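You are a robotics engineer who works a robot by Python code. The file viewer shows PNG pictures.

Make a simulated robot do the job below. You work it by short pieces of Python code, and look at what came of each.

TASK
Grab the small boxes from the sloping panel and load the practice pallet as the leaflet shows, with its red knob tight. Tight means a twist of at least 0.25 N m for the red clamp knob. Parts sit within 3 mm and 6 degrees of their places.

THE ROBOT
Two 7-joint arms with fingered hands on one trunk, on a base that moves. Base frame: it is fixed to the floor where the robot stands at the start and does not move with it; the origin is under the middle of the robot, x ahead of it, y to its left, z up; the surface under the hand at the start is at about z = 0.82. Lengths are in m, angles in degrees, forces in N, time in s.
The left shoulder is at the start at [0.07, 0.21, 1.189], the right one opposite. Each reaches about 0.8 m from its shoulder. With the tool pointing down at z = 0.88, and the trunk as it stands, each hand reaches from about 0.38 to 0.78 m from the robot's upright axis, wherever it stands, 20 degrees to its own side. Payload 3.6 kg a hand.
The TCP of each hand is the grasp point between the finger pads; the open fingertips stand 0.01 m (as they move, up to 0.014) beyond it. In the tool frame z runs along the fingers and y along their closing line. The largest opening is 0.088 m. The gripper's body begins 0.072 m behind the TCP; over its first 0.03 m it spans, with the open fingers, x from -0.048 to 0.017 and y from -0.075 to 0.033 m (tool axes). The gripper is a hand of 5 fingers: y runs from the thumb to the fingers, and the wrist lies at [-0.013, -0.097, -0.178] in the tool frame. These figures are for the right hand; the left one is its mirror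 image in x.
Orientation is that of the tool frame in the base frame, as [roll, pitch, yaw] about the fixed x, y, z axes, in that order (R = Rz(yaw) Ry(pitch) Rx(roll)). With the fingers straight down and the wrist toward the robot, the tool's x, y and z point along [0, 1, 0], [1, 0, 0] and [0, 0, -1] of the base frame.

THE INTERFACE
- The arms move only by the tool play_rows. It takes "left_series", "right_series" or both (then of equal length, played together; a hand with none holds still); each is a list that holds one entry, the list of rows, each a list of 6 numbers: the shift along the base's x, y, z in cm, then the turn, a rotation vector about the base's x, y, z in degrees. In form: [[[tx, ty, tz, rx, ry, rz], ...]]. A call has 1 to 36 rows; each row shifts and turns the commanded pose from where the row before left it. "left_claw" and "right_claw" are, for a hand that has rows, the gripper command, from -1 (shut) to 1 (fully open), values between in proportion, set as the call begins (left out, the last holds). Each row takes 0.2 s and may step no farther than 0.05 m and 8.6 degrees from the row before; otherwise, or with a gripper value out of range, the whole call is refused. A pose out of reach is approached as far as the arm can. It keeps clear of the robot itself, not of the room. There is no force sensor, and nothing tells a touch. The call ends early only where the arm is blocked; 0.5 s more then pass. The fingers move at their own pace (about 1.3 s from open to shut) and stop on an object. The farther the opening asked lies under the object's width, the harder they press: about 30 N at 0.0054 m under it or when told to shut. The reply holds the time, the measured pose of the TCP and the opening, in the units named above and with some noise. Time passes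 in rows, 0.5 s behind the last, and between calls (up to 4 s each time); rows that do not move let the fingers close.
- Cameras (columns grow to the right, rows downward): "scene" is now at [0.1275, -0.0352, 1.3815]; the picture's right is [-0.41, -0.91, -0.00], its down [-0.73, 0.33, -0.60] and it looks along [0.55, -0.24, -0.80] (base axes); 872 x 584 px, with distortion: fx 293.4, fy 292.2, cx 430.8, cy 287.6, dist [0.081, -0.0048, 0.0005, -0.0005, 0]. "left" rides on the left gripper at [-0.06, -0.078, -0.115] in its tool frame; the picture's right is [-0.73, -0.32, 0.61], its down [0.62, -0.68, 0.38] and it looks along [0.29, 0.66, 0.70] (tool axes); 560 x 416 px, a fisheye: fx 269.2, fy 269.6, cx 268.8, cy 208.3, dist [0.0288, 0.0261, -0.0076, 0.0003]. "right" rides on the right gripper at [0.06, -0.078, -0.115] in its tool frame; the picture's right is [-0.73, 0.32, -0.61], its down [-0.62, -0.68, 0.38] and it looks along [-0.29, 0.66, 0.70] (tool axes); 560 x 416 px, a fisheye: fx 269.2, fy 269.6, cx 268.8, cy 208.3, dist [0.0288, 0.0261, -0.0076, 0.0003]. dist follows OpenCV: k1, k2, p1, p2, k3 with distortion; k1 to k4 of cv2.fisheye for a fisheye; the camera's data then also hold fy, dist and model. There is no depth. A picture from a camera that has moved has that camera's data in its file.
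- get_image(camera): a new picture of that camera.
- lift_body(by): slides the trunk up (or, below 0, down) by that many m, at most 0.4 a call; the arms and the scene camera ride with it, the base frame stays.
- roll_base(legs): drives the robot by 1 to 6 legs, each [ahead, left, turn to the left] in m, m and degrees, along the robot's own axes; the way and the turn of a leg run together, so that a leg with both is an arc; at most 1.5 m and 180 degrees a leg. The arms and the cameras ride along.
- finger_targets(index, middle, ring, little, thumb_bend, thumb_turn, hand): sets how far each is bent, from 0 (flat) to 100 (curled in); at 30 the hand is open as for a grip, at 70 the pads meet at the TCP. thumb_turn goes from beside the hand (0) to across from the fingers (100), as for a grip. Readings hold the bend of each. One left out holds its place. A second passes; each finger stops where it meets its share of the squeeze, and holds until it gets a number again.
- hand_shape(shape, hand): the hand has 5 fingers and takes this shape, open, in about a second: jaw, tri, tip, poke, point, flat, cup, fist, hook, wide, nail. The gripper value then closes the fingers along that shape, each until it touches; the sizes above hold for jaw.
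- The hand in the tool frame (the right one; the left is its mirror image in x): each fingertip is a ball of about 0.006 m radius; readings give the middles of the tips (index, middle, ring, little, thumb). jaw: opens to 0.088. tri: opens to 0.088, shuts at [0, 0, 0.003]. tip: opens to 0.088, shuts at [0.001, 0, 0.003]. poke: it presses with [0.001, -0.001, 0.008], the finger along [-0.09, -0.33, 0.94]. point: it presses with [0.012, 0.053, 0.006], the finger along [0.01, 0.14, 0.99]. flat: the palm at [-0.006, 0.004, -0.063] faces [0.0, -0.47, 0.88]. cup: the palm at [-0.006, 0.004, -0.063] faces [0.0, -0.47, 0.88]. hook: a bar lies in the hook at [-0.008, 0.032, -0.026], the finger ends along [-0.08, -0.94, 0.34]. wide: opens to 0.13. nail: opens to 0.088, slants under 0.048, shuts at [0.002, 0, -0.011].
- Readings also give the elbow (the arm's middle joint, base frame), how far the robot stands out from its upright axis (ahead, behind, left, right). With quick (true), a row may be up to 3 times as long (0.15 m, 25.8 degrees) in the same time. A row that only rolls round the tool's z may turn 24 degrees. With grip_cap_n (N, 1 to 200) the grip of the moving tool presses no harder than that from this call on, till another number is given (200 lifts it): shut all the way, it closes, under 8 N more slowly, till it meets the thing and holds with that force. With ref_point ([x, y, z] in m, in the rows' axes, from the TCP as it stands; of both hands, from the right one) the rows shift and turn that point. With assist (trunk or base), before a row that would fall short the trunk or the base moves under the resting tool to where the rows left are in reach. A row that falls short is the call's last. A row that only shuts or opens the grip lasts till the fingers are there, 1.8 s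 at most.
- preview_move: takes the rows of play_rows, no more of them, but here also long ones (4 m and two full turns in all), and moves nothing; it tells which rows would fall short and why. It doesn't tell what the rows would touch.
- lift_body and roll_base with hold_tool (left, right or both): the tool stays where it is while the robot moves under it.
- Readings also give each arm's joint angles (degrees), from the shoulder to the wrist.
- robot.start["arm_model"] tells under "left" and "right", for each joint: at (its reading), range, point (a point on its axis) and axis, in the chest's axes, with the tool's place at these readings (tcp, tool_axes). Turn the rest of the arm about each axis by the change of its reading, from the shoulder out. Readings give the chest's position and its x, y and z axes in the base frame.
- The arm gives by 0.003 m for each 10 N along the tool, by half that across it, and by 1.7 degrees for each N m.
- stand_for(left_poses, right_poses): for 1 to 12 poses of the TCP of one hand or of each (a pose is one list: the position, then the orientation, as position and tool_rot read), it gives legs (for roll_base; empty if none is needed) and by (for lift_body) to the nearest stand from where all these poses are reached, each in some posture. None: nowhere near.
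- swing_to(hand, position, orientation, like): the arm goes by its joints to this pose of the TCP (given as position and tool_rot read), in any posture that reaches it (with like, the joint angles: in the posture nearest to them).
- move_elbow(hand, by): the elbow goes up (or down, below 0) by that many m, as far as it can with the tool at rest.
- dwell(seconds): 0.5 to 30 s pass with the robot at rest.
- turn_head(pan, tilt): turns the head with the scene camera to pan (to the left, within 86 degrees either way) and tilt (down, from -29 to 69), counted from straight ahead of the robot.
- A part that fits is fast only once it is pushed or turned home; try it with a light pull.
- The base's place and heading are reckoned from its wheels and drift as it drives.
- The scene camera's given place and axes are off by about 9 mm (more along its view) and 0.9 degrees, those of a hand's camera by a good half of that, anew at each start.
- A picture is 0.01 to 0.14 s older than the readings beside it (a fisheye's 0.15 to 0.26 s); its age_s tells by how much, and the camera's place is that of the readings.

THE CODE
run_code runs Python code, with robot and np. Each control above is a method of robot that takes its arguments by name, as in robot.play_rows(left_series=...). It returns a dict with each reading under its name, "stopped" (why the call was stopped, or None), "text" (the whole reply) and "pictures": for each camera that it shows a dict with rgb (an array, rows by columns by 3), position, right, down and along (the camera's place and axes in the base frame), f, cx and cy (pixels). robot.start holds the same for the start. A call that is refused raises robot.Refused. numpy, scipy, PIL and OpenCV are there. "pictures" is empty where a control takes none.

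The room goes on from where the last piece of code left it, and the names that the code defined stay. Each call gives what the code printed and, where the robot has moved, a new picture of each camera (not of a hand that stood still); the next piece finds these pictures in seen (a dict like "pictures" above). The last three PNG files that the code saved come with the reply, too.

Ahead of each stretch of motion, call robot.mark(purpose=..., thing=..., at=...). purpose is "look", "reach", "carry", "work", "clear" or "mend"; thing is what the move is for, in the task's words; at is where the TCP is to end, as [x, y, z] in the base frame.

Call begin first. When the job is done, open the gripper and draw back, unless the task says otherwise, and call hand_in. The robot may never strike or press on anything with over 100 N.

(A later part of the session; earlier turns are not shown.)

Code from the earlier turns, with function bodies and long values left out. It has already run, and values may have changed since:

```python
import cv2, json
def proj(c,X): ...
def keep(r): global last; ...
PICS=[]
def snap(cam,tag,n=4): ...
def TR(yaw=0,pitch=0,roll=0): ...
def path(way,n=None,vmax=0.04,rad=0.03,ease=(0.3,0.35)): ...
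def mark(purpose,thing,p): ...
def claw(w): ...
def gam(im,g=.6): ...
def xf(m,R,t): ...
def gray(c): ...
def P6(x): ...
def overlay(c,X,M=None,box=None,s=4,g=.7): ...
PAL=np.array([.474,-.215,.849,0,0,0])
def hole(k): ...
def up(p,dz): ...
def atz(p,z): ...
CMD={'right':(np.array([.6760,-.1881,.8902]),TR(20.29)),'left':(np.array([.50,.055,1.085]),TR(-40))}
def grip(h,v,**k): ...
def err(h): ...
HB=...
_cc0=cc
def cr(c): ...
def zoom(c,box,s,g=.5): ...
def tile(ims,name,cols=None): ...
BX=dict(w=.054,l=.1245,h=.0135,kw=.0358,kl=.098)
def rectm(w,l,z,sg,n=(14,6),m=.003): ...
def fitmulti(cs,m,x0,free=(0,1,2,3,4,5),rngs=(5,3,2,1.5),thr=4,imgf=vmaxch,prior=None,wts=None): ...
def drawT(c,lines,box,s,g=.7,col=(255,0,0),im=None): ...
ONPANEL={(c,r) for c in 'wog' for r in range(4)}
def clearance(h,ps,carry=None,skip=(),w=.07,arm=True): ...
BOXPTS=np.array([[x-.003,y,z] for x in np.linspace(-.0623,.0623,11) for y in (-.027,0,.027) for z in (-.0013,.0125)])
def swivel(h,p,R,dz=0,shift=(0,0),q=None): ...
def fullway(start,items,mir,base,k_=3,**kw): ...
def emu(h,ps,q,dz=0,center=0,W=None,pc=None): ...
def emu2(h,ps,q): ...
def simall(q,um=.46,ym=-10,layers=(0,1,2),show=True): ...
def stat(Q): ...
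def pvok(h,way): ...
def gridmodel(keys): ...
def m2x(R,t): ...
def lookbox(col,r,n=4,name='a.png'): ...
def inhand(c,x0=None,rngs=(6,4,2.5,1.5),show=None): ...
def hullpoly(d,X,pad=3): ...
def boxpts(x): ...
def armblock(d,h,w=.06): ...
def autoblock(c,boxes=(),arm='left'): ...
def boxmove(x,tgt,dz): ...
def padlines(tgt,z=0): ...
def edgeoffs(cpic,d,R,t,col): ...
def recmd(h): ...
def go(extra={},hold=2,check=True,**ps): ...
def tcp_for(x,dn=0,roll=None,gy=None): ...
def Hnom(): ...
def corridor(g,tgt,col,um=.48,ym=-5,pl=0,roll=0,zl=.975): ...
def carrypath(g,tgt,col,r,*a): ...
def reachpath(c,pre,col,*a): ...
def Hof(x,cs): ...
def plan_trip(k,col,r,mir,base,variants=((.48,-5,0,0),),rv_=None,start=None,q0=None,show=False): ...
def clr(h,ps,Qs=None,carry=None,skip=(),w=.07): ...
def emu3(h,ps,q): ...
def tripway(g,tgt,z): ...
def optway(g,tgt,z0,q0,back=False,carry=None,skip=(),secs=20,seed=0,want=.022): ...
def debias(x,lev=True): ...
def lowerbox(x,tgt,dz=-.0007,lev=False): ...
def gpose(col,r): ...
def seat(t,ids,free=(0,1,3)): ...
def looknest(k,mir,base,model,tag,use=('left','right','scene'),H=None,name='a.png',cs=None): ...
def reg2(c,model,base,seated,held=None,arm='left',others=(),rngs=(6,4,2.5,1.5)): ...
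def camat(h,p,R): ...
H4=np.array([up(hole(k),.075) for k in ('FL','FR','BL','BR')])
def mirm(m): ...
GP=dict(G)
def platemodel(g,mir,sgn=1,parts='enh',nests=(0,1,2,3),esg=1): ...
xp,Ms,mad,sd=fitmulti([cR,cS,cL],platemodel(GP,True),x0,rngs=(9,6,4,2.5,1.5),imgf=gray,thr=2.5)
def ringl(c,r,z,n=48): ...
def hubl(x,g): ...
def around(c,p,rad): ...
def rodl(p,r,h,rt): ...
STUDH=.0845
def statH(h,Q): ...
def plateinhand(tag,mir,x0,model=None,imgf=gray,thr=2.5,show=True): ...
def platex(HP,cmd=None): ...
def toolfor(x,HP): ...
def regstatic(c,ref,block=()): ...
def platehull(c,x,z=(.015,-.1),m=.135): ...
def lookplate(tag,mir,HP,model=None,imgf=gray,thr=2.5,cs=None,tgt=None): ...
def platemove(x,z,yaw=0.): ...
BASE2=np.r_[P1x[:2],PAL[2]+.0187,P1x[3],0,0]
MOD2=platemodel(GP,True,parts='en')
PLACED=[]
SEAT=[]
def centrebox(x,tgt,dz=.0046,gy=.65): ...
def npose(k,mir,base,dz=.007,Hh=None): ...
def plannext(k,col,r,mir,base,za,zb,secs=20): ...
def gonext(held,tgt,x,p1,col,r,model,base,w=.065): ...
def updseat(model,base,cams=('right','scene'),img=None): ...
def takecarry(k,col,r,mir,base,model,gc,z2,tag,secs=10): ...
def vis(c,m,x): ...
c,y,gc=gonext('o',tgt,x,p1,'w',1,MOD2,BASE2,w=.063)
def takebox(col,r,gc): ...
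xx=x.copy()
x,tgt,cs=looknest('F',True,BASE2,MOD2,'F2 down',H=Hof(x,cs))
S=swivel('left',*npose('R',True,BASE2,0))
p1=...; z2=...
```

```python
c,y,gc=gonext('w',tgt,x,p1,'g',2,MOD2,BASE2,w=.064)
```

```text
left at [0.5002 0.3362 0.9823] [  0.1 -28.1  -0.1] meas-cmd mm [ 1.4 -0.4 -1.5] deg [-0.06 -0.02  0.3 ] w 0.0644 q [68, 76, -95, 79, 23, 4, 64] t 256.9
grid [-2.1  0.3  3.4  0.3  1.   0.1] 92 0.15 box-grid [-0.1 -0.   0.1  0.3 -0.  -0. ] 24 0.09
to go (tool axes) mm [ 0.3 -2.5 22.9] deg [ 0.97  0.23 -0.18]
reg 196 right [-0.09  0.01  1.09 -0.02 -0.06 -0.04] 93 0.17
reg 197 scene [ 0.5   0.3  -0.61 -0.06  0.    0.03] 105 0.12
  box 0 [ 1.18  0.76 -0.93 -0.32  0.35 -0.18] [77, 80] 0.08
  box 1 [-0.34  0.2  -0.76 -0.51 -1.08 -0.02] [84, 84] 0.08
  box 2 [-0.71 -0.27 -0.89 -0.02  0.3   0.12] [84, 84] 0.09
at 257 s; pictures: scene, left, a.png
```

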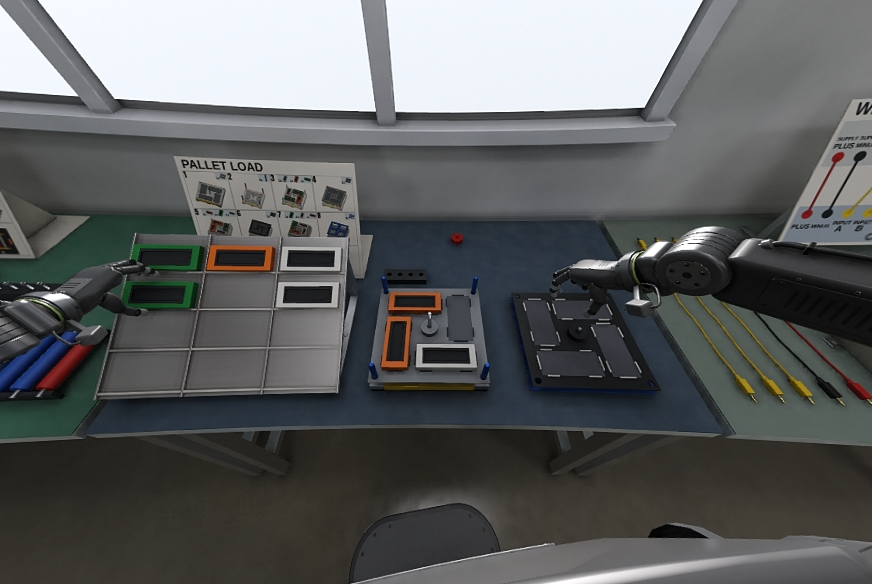

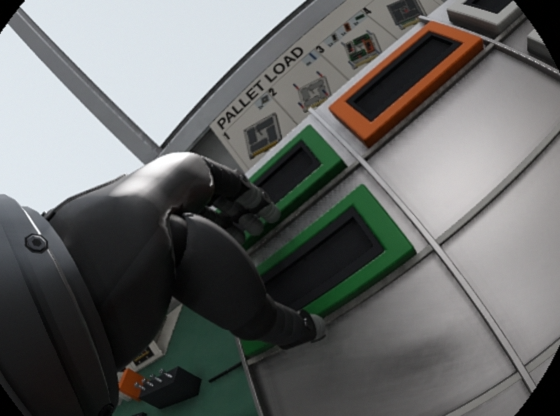

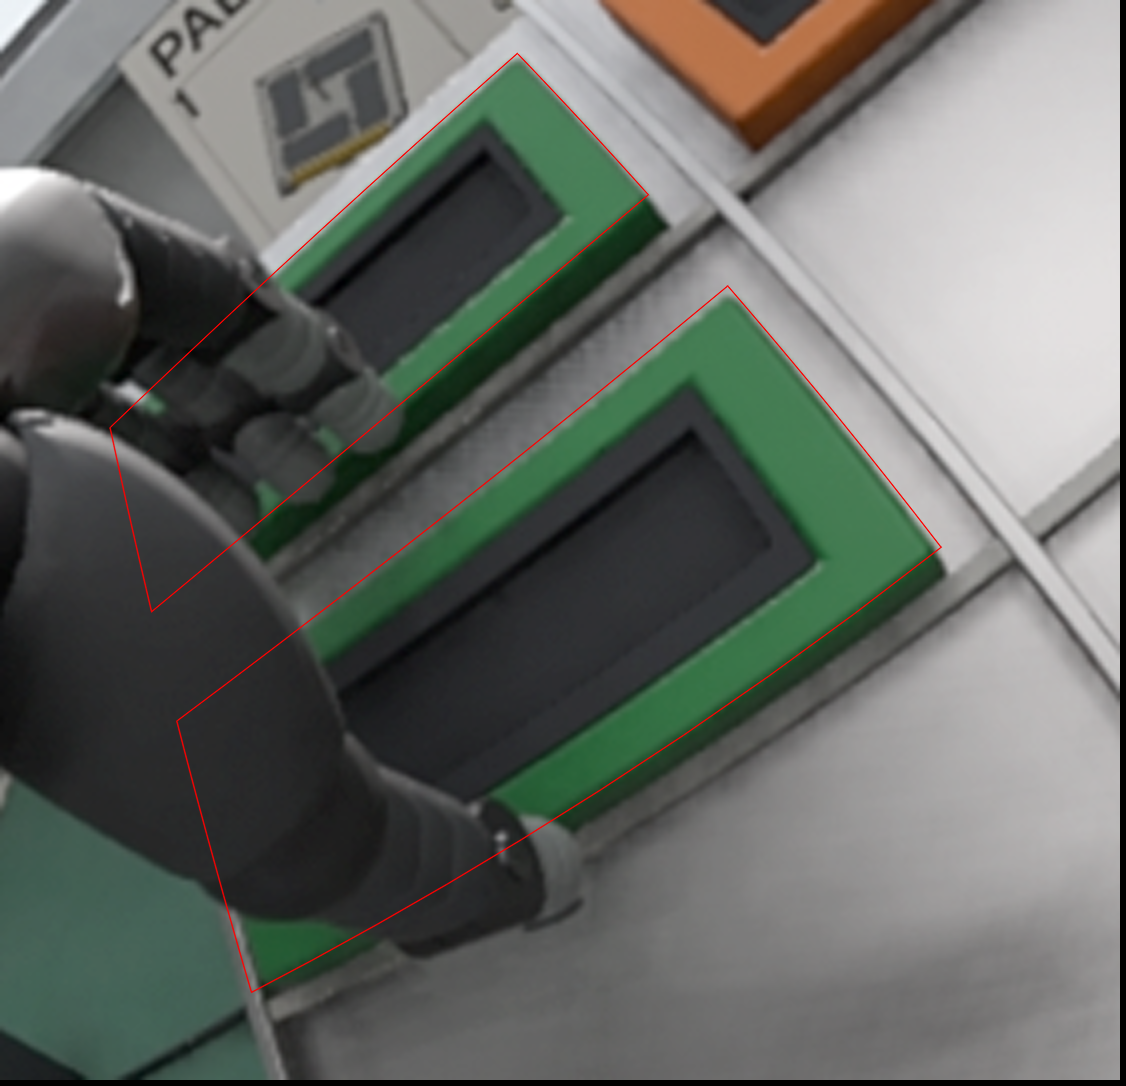

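```python
Rg=CMD['left'][1]; gc=(CMD['left'][0]+Rg@np.array([.0003,-.002,.0236]),Rg)
Hh=takebox('g',2,gc); tg=npose('R',True,BASE2,.0065,Hh); q0=last['left_joint angles']
cands=[]
for z0,sd_ in ((z2,0),([.48,.17,1.04,-10,-15,0,.47,-.08,1.02,-35,0,0,.965,0],1),([.48,.17,1.04,-5,-15,5,.47,-.08,1.02,-45,5,10,.965,0],2)):
    cands.append(optway(CMD['left'],tg,z0,q0,carry=BOXPTS,secs=15,seed=sd_))
```

```text
left at [0.5101 0.335  0.9611] [ -0.  -28.2  -0.1] meas-cmd mm [ 2.  -1.9 -0.9] deg [-0.1  -0.07  0.1 ] w 0.0518 q [61, 72, -88, 74, 25, 6, 61] t 259.9
in hand (box axes) mm/deg [-0.64  4.64 -0.39  0.22 -0.78 -0.21] sd [0.42 0.07 0.69 0.12 0.56 0.2 ] 45 0.12
  rows 23 len 0.718 clear mm [-2, 3, 18, 27, 27, 28, 33, 35, 35, 34, 32, 30, 27, 22, 37, 55, 36, 24, 22, 25, 17, 17, 17, 17] 
  q6max 42 q2max 76 margin 5(j3) travel 414 max step 10.0 [  85.  -15. -142.   40.   -3.   42.   94.] J 12.1
  z [0.504, 0.166, 1.03, -23.046, -30.823, -3.128, 0.49, -0.047, 1.021, -63.022, -15.075, 2.662, 0.958, -0.234] 79 (True, 'every row is in reach')
  rows 26 len 0.72 clear mm [-2, 3, 16, 27, 32, 37, 44, 44, 47, 42, 36, 30, 25, 23, 34, 44, 55, 46, 34, 26, 24, 31, 20, 17, 17, 17, 17] 
  q6max 6 q2max 78 margin 17(j2) travel 606 max step 14.0 [ 69.  -6. -93.  40. 111. -53. -66.] J 12.93
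  z [0.487, 0.174, 1.022, -1.544, -22.714, 2.54, 0.496, -0.085, 1.02, -29.29, -6.602, -6.377, 0.958, 4.014] 72 (True, 'every row is in reach')
  rows 23 len 0.716 clear mm [-2, 3, 17, 27, 29, 32, 35, 33, 35, 32, 29, 26, 23, 31, 47, 48, 40, 30, 23, 26, 17, 17, 17, 17] 
  q6max 6 q2max 77 margin 17(j2) travel 619 max step 13.0 [ 71.  -6. -99.  40. 118. -51. -67.] J 12.81
  z [0.494, 0.166, 1.012, -10.249, -22.198, 5.938, 0.51, -0.141, 1.017, -63.087, 5.004, 10.874, 0.955, -3.738] 79 (True, 'every row is in reach')
at 260 s; pictures: scene, left
```

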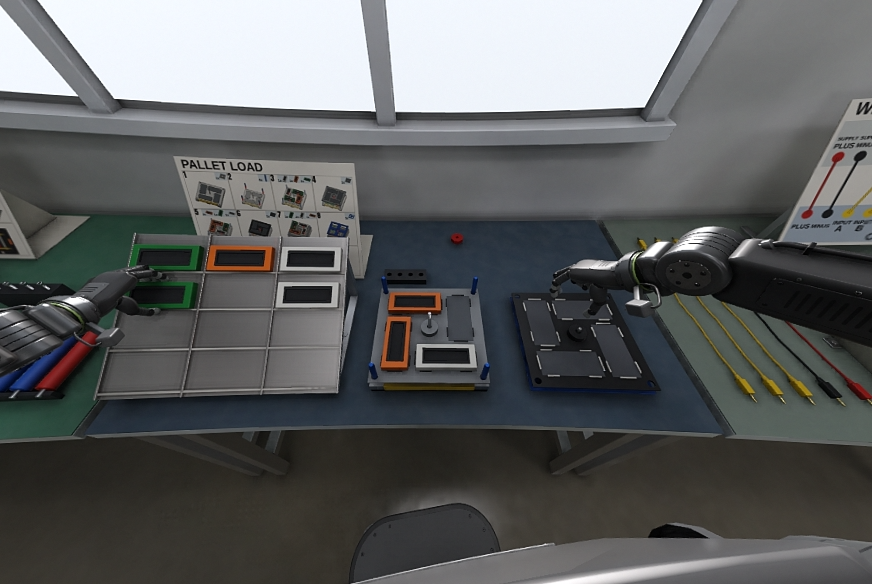

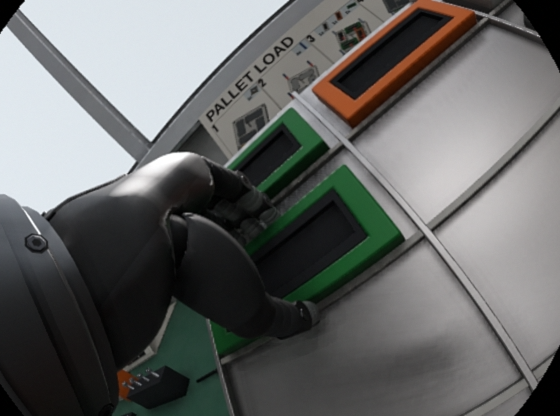

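```python
p2=cands[2][0]; clearance('left',p2[3:],BOXPTS)
mark('carry','green box',tg[0]); go(left=p2); err('left')
x,tgt,cs=looknest('R',True,BASE2,MOD2,'R2 above',H=(Hnom()[0],Hh[1]))
def two(cs,x,tgt):
    xx,Ms,mad,sd=fitmulti(cs[1:],rectm(BX['kw'],BX['kl'],0,1,n=(30,12)),x,rngs=(2.5,1.5),prior=[.003,.003,.003,3,3,3]); print('right+scene',((xx-tgt)*[1e3,1e3,1e3,1,1,1]).round(2),(sd*[1e3,1e3,1e3,1,1,1]).round(2),round(mad,2)); return xx
x2=two(cs,x,tgt)
```

```text
clear mm: load-postBR 17@17, load-boxes 23@9, load-stud 23@15, hand-stud 25@20, hand-boxes 27@0, hand-postBR 27@20, load-panel 29@0 n 20
left at [ 0.5095 -0.2835  0.8879] [-91.1   0.1   0.3] meas-cmd mm [-2.4  0.1 -1. ] deg [ 0.12 -0.3   0.14] w 0.0509 q [69, -4, -94, 46, 110, -51, -63] t 266.2
reg 199 left [-0.56  2.03 -1.74 -0.01 -0.02 -0.18] 61 0.12
reg 200 right [-0.26  0.3   0.83 -0.09 -0.08 -0.12] 129 0.16
reg 201 scene [ 0.04  0.31 -0.86 -0.13 -0.    0.04] 43 0.11
tool reg-cmd [-1.9 -2.   0.5] in hand [-0.4  5.3 -2.6  0.9 -0.9 -0.2]
box-nest left only [-0.9 -0.8  6.3 -0.2 -0.5 -0.5] all [-0.61 -1.55  4.94  0.19 -0.57  0.09] sd [0.06 0.06 0.1  0.13 0.34 0.21] [45, 47, 60] 0.25
ends (nest axes; +y end, -y end) mm [[1.5, -0.6, 5.0], [1.9, -0.6, 4.9]]
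right+scene [ 0.88 -0.07  3.05  0.12 -2.4  -0.16] [0.13 0.05 0.09 0.13 0.44 0.18] 0.12
at 266 s; pictures: scene, left, a.png
```

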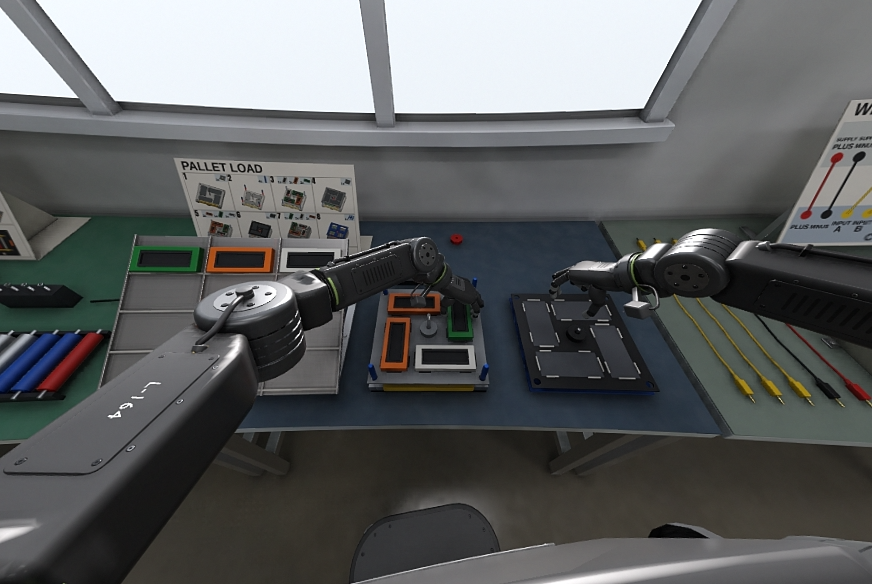

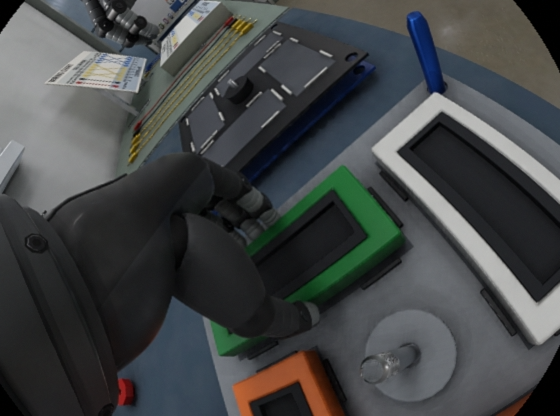

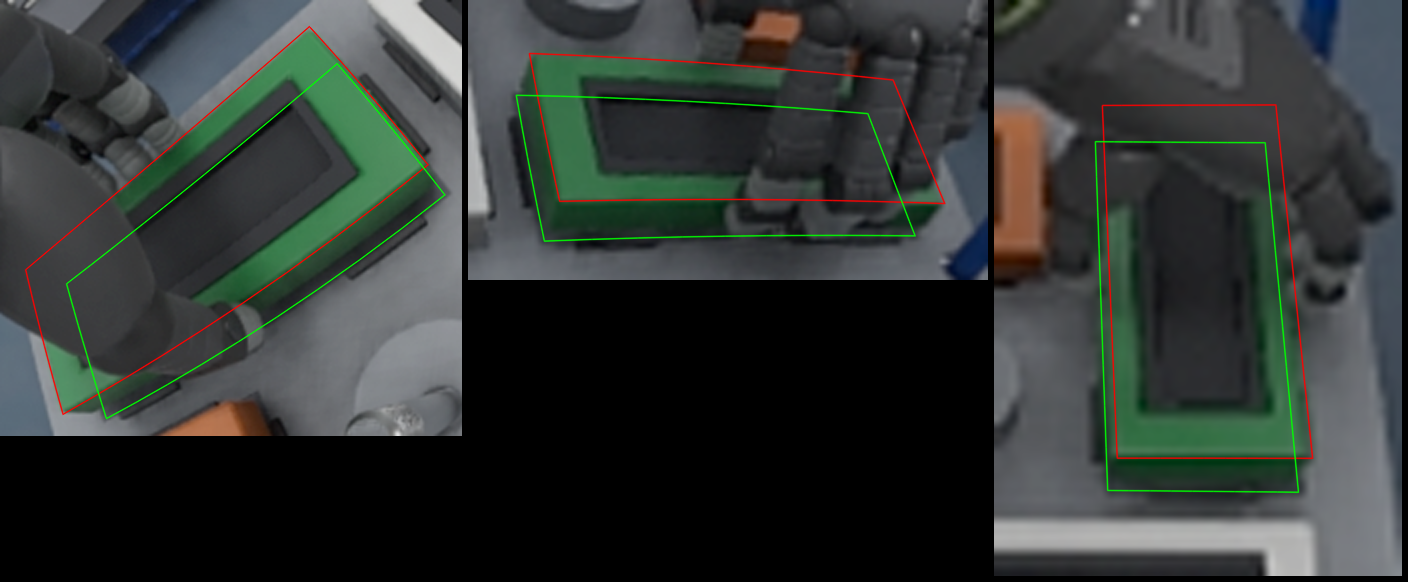

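```python
def each(cs,x,tgt,z):
    out=[]
    for c in cs:
        x0=np.r_[x[:2],tgt[2]+z,x[3],0,0]; xx,Ms,mad,sd=fitmulti([c],rectm(BX['kw'],BX['kl'],0,1,n=(30,12)),x0,free=(0,1,3),rngs=(2.5,1.5)); out.append(xx)
        print(c['cam'],((xx-tgt)*[1e3,1e3,1e3,1,1,1]).round(2),int(Ms[0]['ok'].sum()),round(mad,2))
    return np.array(out)
for z in (.004,.005,.006): each(cs,x,tgt,z)
print('L2 down'); _=each([PICS[i] for i in (182,183,184)],PLACED[1],PLACED[1],-.0003); print((SEAT[1]-PLACED[1])*1e3)
c=cs[0]; tile([overlay(cr(c),xf(MOD2,*P6(BASE2))[0],c['regM'],box=(180,60,560,416),s=3),overlay(cr(cs[2]),xf(MOD2,*P6(BASE2))[0],cs[2]['regM'],s=5)],'a.png')
```

```text
left [-0.34 -2.2   4.    0.02  0.    0.  ] 45 0.14
right [-0.25 -0.84  4.    0.13  0.    0.  ] 47 0.1
scene [0.98 0.08 4.   0.34 0.   0.  ] 59 0.11
left [-0.53 -1.58  5.    0.07  0.    0.  ] 45 0.14
right [-0.75 -1.72  5.    0.15  0.    0.  ] 47 0.1
scene [0.33 0.18 5.   0.32 0.   0.  ] 60 0.11
left [-0.74 -0.99  6.    0.02  0.    0.  ] 46 0.14
right [-1.25 -2.6   6.    0.16  0.    0.  ] 47 0.1
scene [-0.31  0.3   6.    0.32  0.    0.  ] 60 0.11
L2 down
left [-0.67 -1.1  -0.3  -0.53  0.    0.  ] 48 0.15
right [-0.82 -0.24 -0.3  -0.59  0.    0.  ] 39 0.07
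scene [-0.89  0.36 -0.3  -0.19  0.    0.  ] 57 0.06
[  -0.7327   -0.2977    0.     -447.7918    0.        0.    ]
at 266 s; pictures: a.png
```

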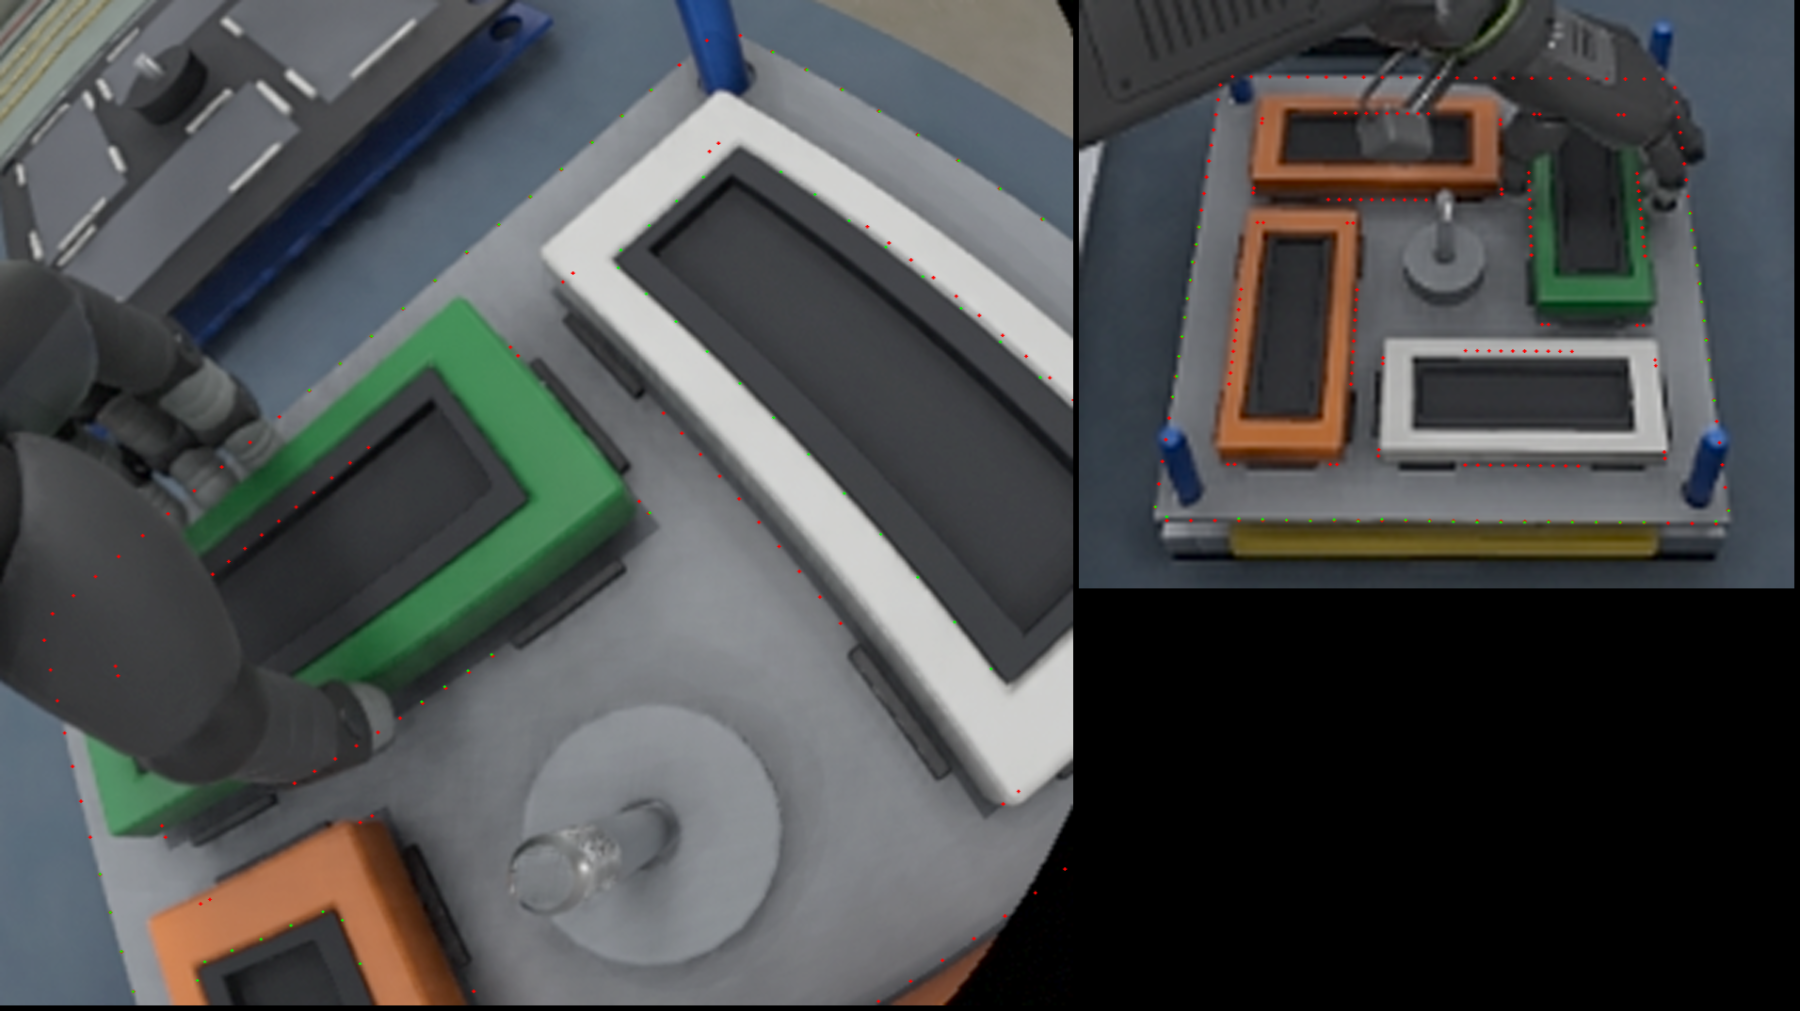

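```python
xx=tgt+[-.0005,-.0010,.0049,.15,0,0]
lowerbox(xx,tgt,-.0006)
x,tgt,cs=looknest('R',True,BASE2,MOD2,'R2 down',H=Hof(x,cs)); x2=two(cs,x,tgt)
```

```text
move [ 0.3  1.  -5.5] [-91.3   0.    0. ]
left at [ 0.5119 -0.2838  0.8834] [-91.1   0.1   0.2] meas-cmd mm [-0.4 -1.2 -0. ] deg [ 0.07 -0.23  0.26] w 0.0509 q [68, -5, -94, 43, 110, -52, -65] t 267.3
reg 202 left [ 0.78  0.28 -2.28 -0.06  0.06 -0.17] 60 0.12
reg 203 right [-0.42 -0.    0.93 -0.09 -0.05 -0.13] 126 0.13
reg 204 scene [ 0.14  0.29 -0.87 -0.09 -0.    0.05] 44 0.17
tool reg-cmd [-1.1 -1.5  2.1] in hand [-0.1  5.5 -2.2  0.8 -0.2  1.1]
box-nest left only [ 0.3 -0.5  1.2 -0.1 -2.1  1.1] all [ 0.63 -0.33  1.51  0.11  0.05  1.35] sd [0.04 0.04 0.07 0.08 0.22 0.15] [46, 45, 58] 0.16
ends (nest axes; +y end, -y end) mm [[0.2, 1.0, 2.8], [0.4, 1.0, 0.2]]
right+scene [ 1.38 -0.16  1.25  0.   -2.08  1.42] [0.14 0.06 0.11 0.14 0.5  0.23] 0.15
at 267 s; pictures: scene, left, a.png
```

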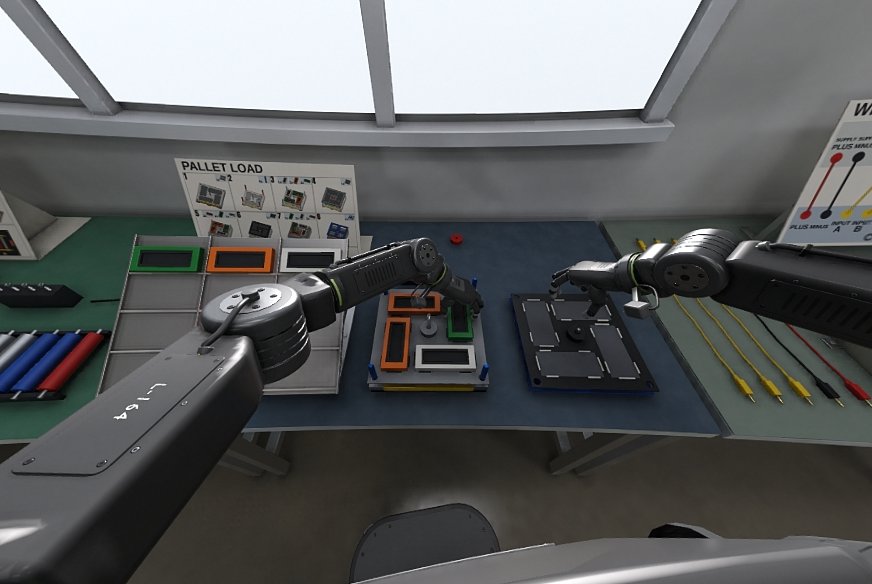

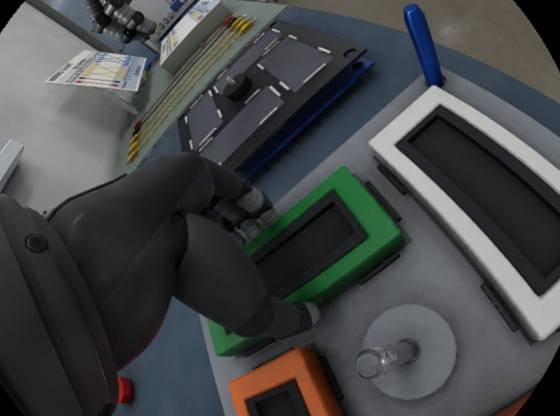

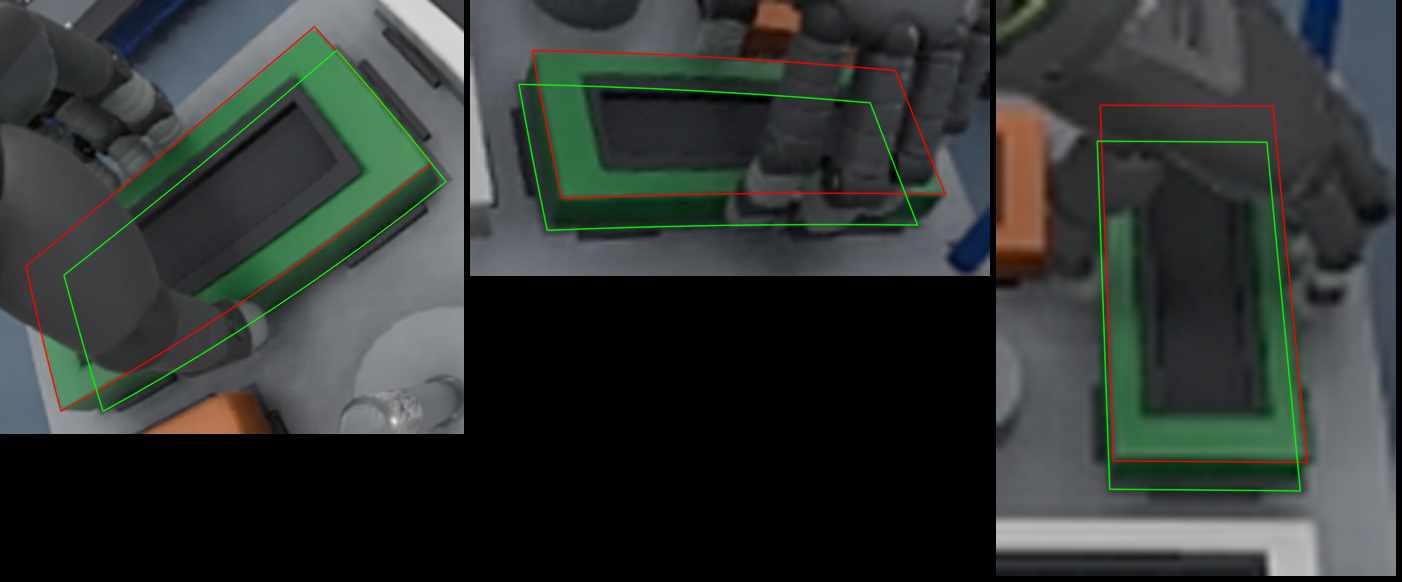

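```python
p,R=CMD['left']; t1=(p+[-.0015,.0001,0],R)
go(left=path([CMD['left'],t1],n=2)); err('left')
x,tgt,cs=looknest('R',True,BASE2,MOD2,'R2 down2',H=Hof(x,cs)); x2=two(cs,x,tgt)
```

```text
left at [ 0.5112 -0.2848  0.8831] [-91.   -0.    0.2] meas-cmd mm [ 0.5 -2.3 -0.4] deg [-0.05 -0.23  0.31] w 0.0509 q [68, -5, -94, 44, 110, -51, -64] t 268.2
reg 205 left [ 0.59 -0.65 -2.3  -0.05  0.09 -0.28] 60 0.12
reg 206 right [-0.34  0.02  0.81 -0.09 -0.02 -0.1 ] 123 0.12
reg 207 scene [ 0.3   0.21 -0.87 -0.27 -0.    0.08] 43 0.17
tool reg-cmd [-0.  -1.7  1.6] in hand [-0.2  5.8 -1.8  0.9 -0.6  1.2]
box-nest left only [ 0.2 -0.5  1.2 -0.1 -2.1  1.1] all [ 0.49 -0.39  1.48  0.17 -0.33  1.49] sd [0.04 0.04 0.06 0.08 0.18 0.11] [47, 44, 58] 0.16
ends (nest axes; +y end, -y end) mm [[0.3, 0.9, 2.9], [0.6, 0.9, 0.1]]
right+scene [ 1.12 -0.15  1.07  0.26 -2.25  1.2 ] [0.15 0.06 0.12 0.16 0.52 0.25] 0.15
at 268 s; pictures: scene, a.png
```

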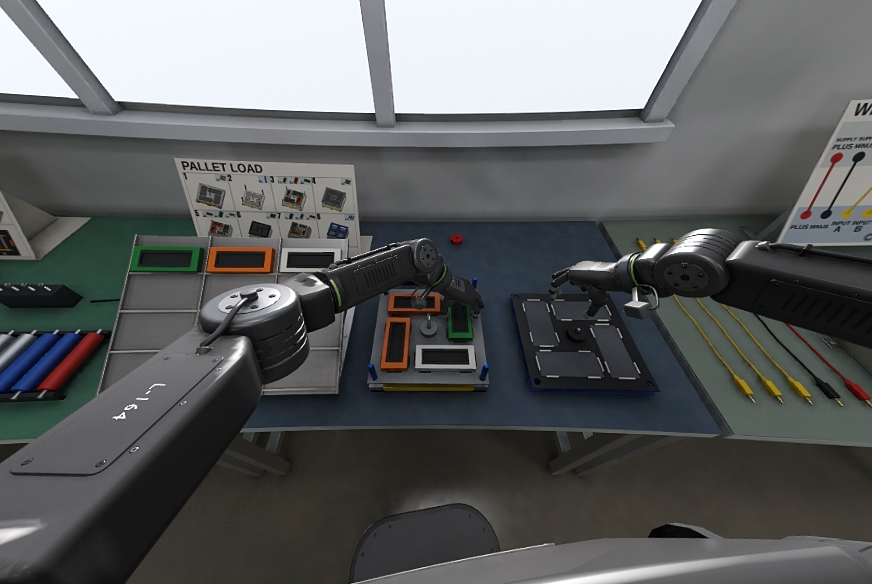

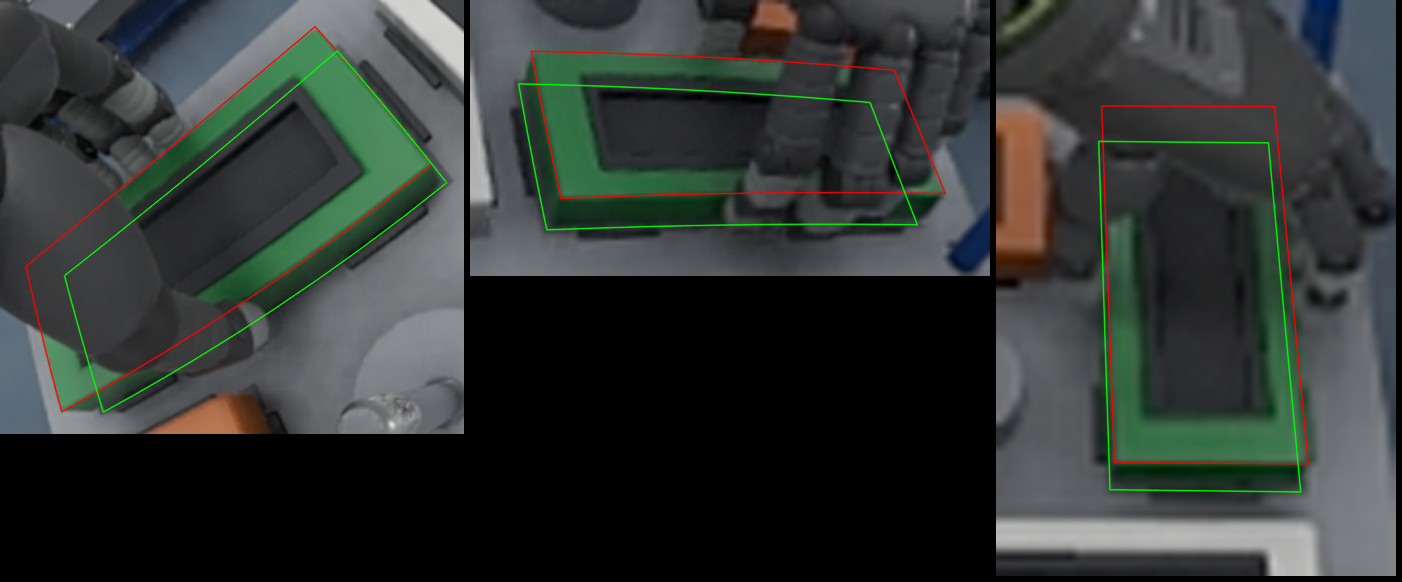

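```python
p,R=CMD['left']; t1=(p+[-.0012,.0002,.0008],R)
go(left=path([CMD['left'],t1],n=2)); err('left')
x,tgt,cs=looknest('R',True,BASE2,MOD2,'R2 down3',H=Hof(x,cs)); x2=two(cs,x,tgt)
```

```text
left at [ 0.5087 -0.2841  0.8829] [-91.1   0.1   0.3] meas-cmd mm [-0.8 -1.7 -1.4] deg [ 0.1  -0.28  0.26] w 0.0509 q [68, -4, -94, 45, 110, -51, -64] t 269.1
reg 208 left [-0.51 -0.06 -1.37 -0.02  0.03 -0.11] 61 0.12
reg 209 right [-0.38  0.    1.01 -0.11 -0.09 -0.15] 121 0.18
reg 210 scene [ 0.2   0.29 -0.75 -0.19 -0.    0.06] 43 0.15
tool reg-cmd [-0.3 -1.7 -0.2] in hand [-0.1  5.7 -2.3  0.7 -0.4 -0.3]
box-nest left only [-1.3  0.   0.5 -0.3 -1.4 -0.2] all [-1.   -0.26 -0.07 -0.09 -0.23 -0.03] sd [0.05 0.05 0.09 0.1  0.26 0.18] [45, 45, 58] 0.19
ends (nest axes; +y end, -y end) mm [[0.4, -1.0, -0.1], [0.2, -1.0, -0.0]]
right+scene [-0.13  0.01 -0.52 -0.14 -2.58 -0.06] [0.15 0.06 0.12 0.14 0.51 0.24] 0.15
at 269 s; pictures: scene, a.png
```

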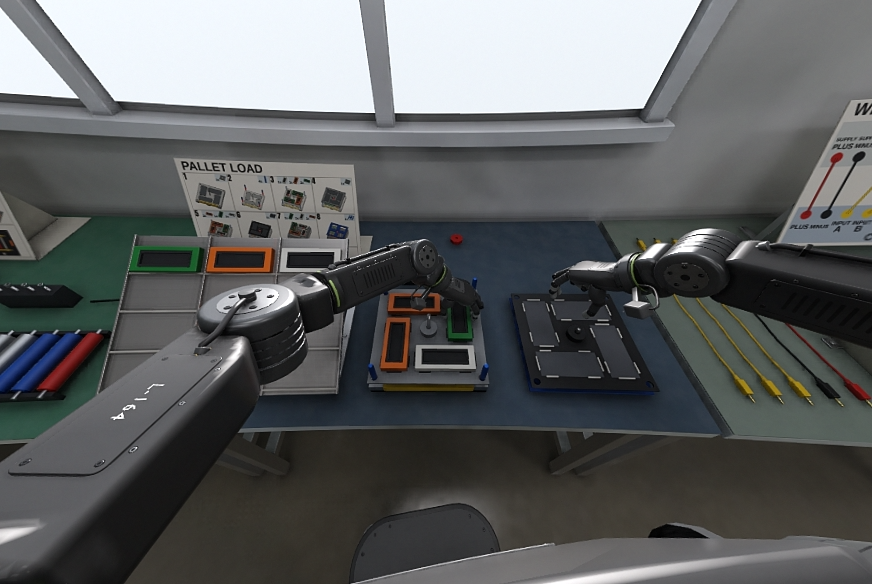

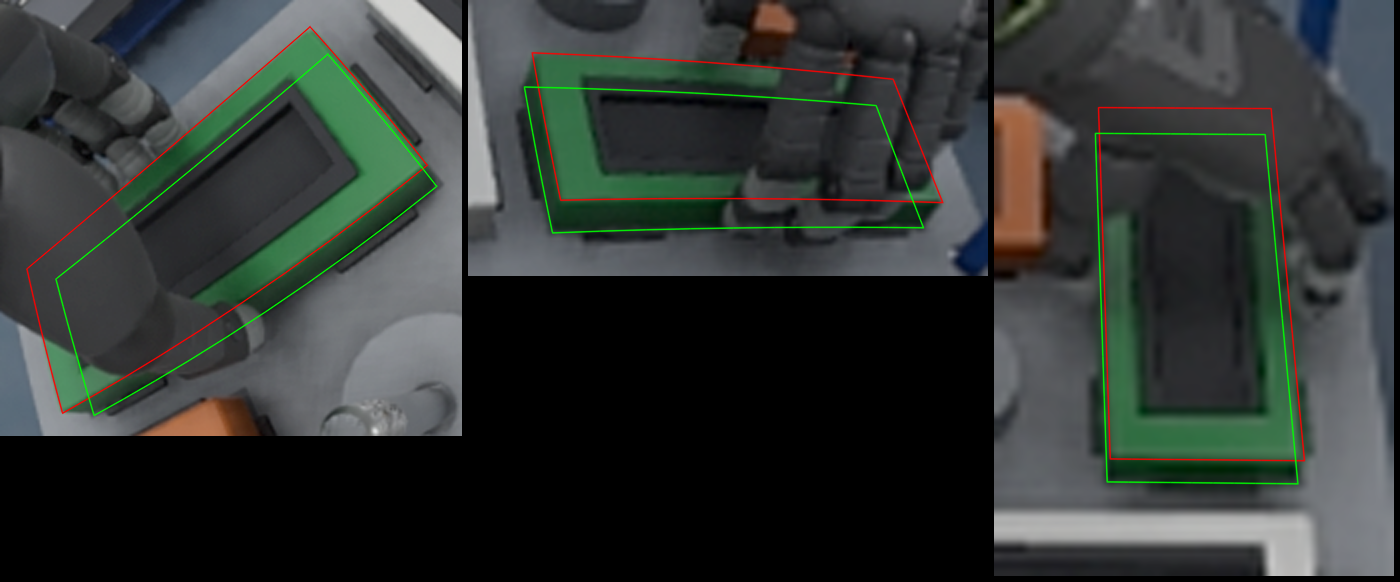

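```python
HELD=dict(roll=0,gy=.003); WAITL=(np.array([.44,.035,1.025]),TR(-30,-22)); c0=CMD['left']
print(proj(camat('left',*WAITL),H4).round().tolist())
pl=path([c0,(atz(c0[0],.968),c0[1],.03),(np.array([.485,-.12,1.02]),TR(-60,-3),.06),WAITL],vmax=.042)
Q=emu3('left',pl,last['left_joint angles']); print(stat(Q),Q[-1].round(),(clr('left',pl,Q)*1e3).round())
g=gpose('w',2); pre=(g[0]-g[1][:,2]*.025,g[1]); pn=path([WAITL,(g[0]-g[1][:,2]*.05,TR(-4,-27),.03),pre]); Q2=emu3('left',pn+[g],Q[-1]); print(stat(Q2),Q2[-1].round(),(clr('left',pn,Q2)*1e3).round())
ok=pvok('left',pl+pn); print(ok)
if ok[0] and clr('left',pl,Q)[4:].min()>.02:
    PLACED.append(tgt); mark('clear','green box',WAITL[0]); grip('left',claw(.0625)); go(left=pl); err('left')
    cs3=updseat(MOD2,BASE2,cams=('right','scene','left'))
    tile([cv2.resize(gam(cs3[0]['rgb'],.7),None,fx=2,fy=2,interpolation=cv2.INTER_CUBIC),zoom(cs3[1],(360,270,500,400),5,.8)],'a.png')
```

```text
[[523.0, 200.0], [543.0, 53.0], [339.0, 185.0], [404.0, 85.0]]
q6max -21 q2max 73 margin 18(j2) travel 433 [ 74.  73. -95. 121.  41. -21.  39.] [22. 23. 26. 32. 36. 49. 59. 72. 82. 73. 65. 62. 67. 71. 72.]
q6max -21 q2max 73 margin 22(j4) travel 191 [ 50.  56. -78. 111.  -6. -47.  83.] [72. 69. 61. 53. 45. 28. 19.]
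(True, 'every row is in reach')
left at [0.4394 0.0336 1.0235] [-29.9 -21.7   0. ] meas-cmd mm [-0.6 -1.4 -1.5] deg [0.18 0.22 0.11] w 0.0645 q [70, 73, -91, 122, 40, -22, 39] t 274.6
reg 211 right [-0.61  0.78 -0.18 -0.04 -0.16  0.01] 66 0.14
reg 212 scene [ 0.07  0.33 -0.63 -0.07 -0.06  0.03] 76 0.1
reg 213 left [-0.6  -1.29 -0.92 -0.26 -0.05  0.03] 38 0.09
  box 0 [ 1.26  0.69 -0.95 -0.27  0.97 -0.19] [76, 82, 84] 0.1
  box 1 [-0.67  0.24 -0.49 -0.42  0.07  0.01] [84, 84, 84] 0.11
  box 2 [-0.51 -0.28 -0.67  0.1   0.61  0.  ] [84, 84, 84] 0.11
  box 3 [-0.57  0.51 -0.57 -0.22  0.02  0.07] [84, 84, 63] 0.15
at 275 s; pictures: scene, left, a.png
```

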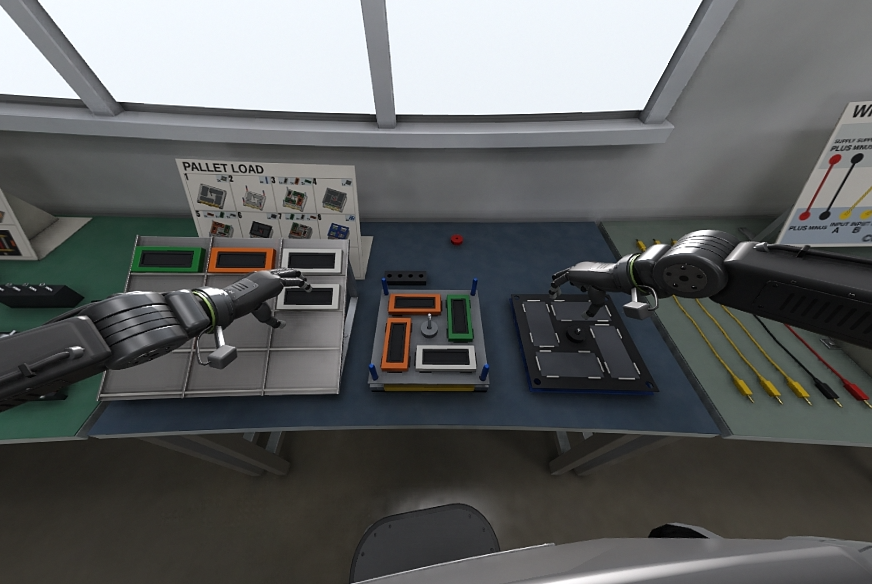

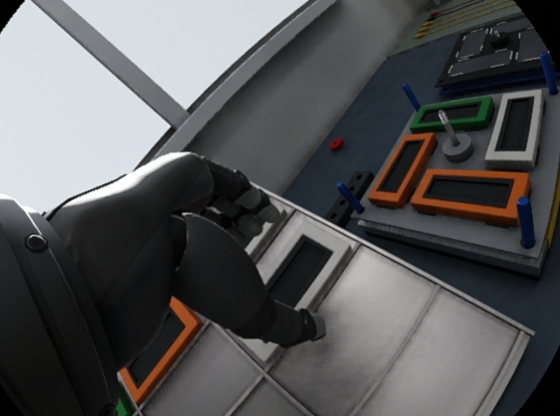

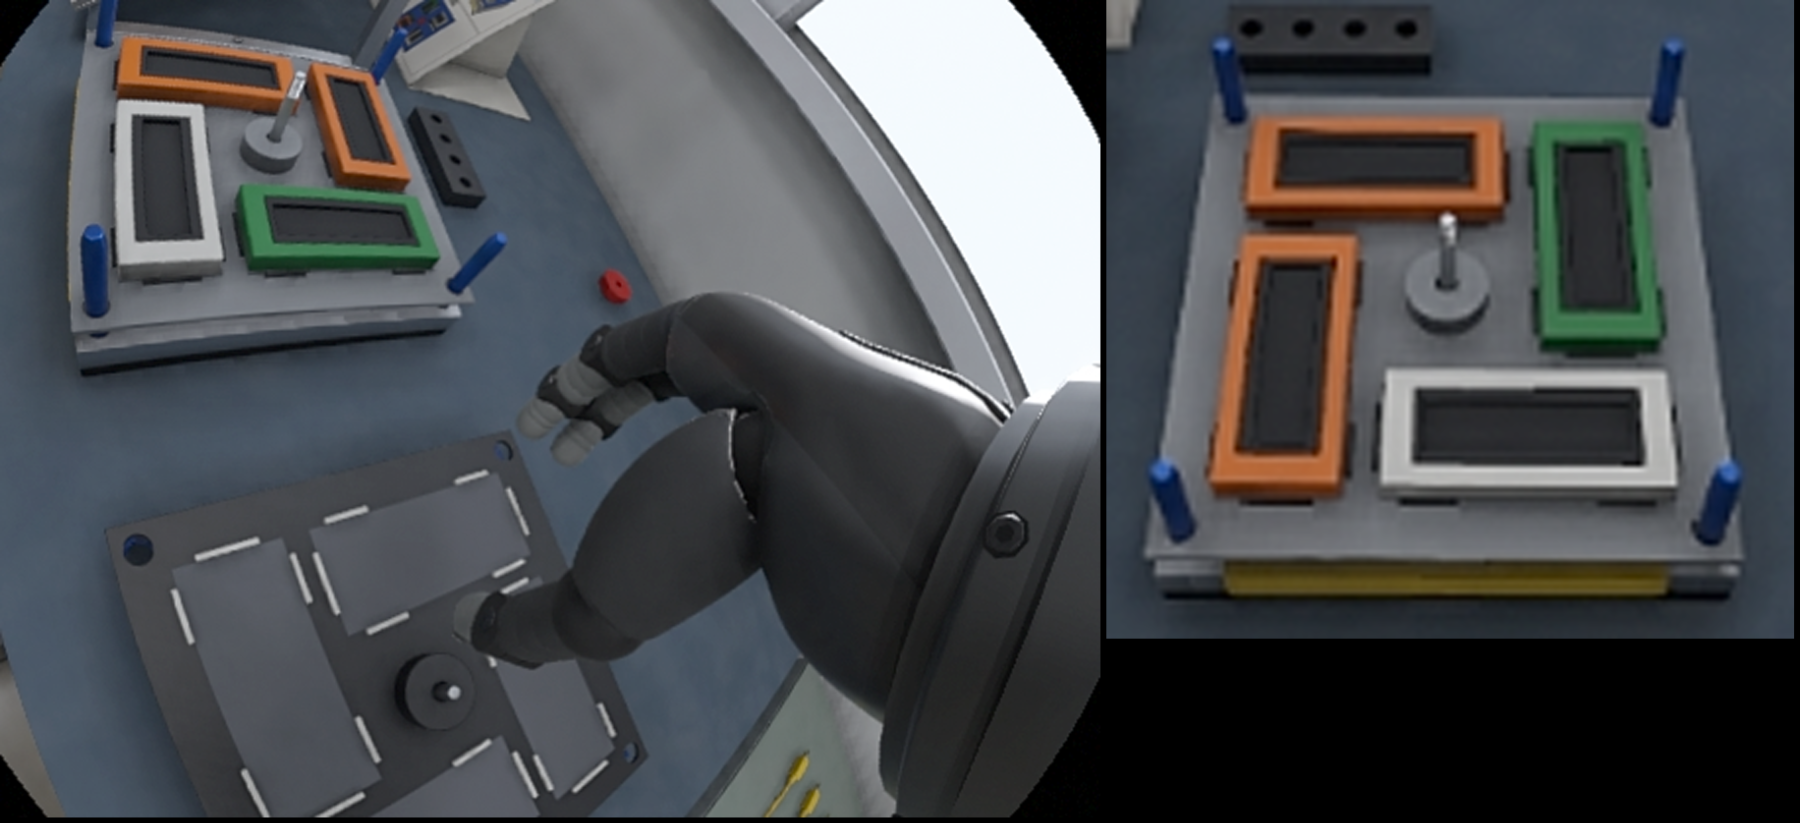

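```python
cR,cS,cL=cs3
for s in SEAT: s[2]=BASE2[2]+BX['h']-.0004
for c in cs3: reg2(c,MOD2,BASE2,SEAT)
MD=platemodel(GP,False,sgn=-1,parts='en',esg=-1)
cR['block']=HB['right']; cL['block']=HB['left']; cS['block']=armblock(_cc0(cS),'right')
xd,Ms,mad,sd=fitmulti([cR,cS,cL],MD,xp-[0,0,.0171,0,0,0],rngs=(6,4,2.5,1.5),imgf=gray,thr=1.5)
print(xd.round(4),[int(M['ok'].sum()) for M in Ms],mad)
X=xf(MD,*P6(xd))[0]; ims=[overlay(cr(c),X,M,s=s,g=.5) for c,M,s in zip(cs3,Ms,(2,4,4))]
tile(ims,'a.png')
def tipcheck(cams,name='b.png'):
    ims=[]
    for c in cams:
        for k in ('FL','FR','BL','BR','S'):
            p=PAL[:3] if k=='S' else hole(k); h=STUDH if k=='S' else .0744; d=cr(c); u=proj(d,up(p,h)[None])[0]; Hh_,W_=c['rgb'].shape[:2]; r=int(max(6,.011/np.linalg.norm(d['position']-up(p,h))*280))
            if not(r<u[0]<W_-r and r<u[1]<Hh_-r): ims.append(np.zeros((260,260,3),np.uint8)); continue
            ims.append(cv2.resize(drawT(c,[ringl(p[:2],.003 if k=='S' else .0036,p[2]+h),ringl(p[:2],.004 if k=='S' else .0057,p[2]+h-.012)],around(c,up(p,h-.004),r),max(2,140//r)),(260,260)))
    tile(ims,name,cols=5)
tipcheck(cs3)
```

```text
reg 211 right [-0.52  0.28  0.5  -0.02  0.03 -0.05] 196 0.17
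reg 212 scene [ 0.08  0.33 -0.63 -0.07 -0.06  0.03] 79 0.1
reg 213 left [-0.68 -0.09 -0.55 -0.09  0.01  0.08] 145 0.14
[ 0.4767 -0.5522  0.8533 -0.1972  0.2122  0.0024] [114, 143, 121] 0.2034688596994451
at 275 s; pictures: a.png, b.png
```

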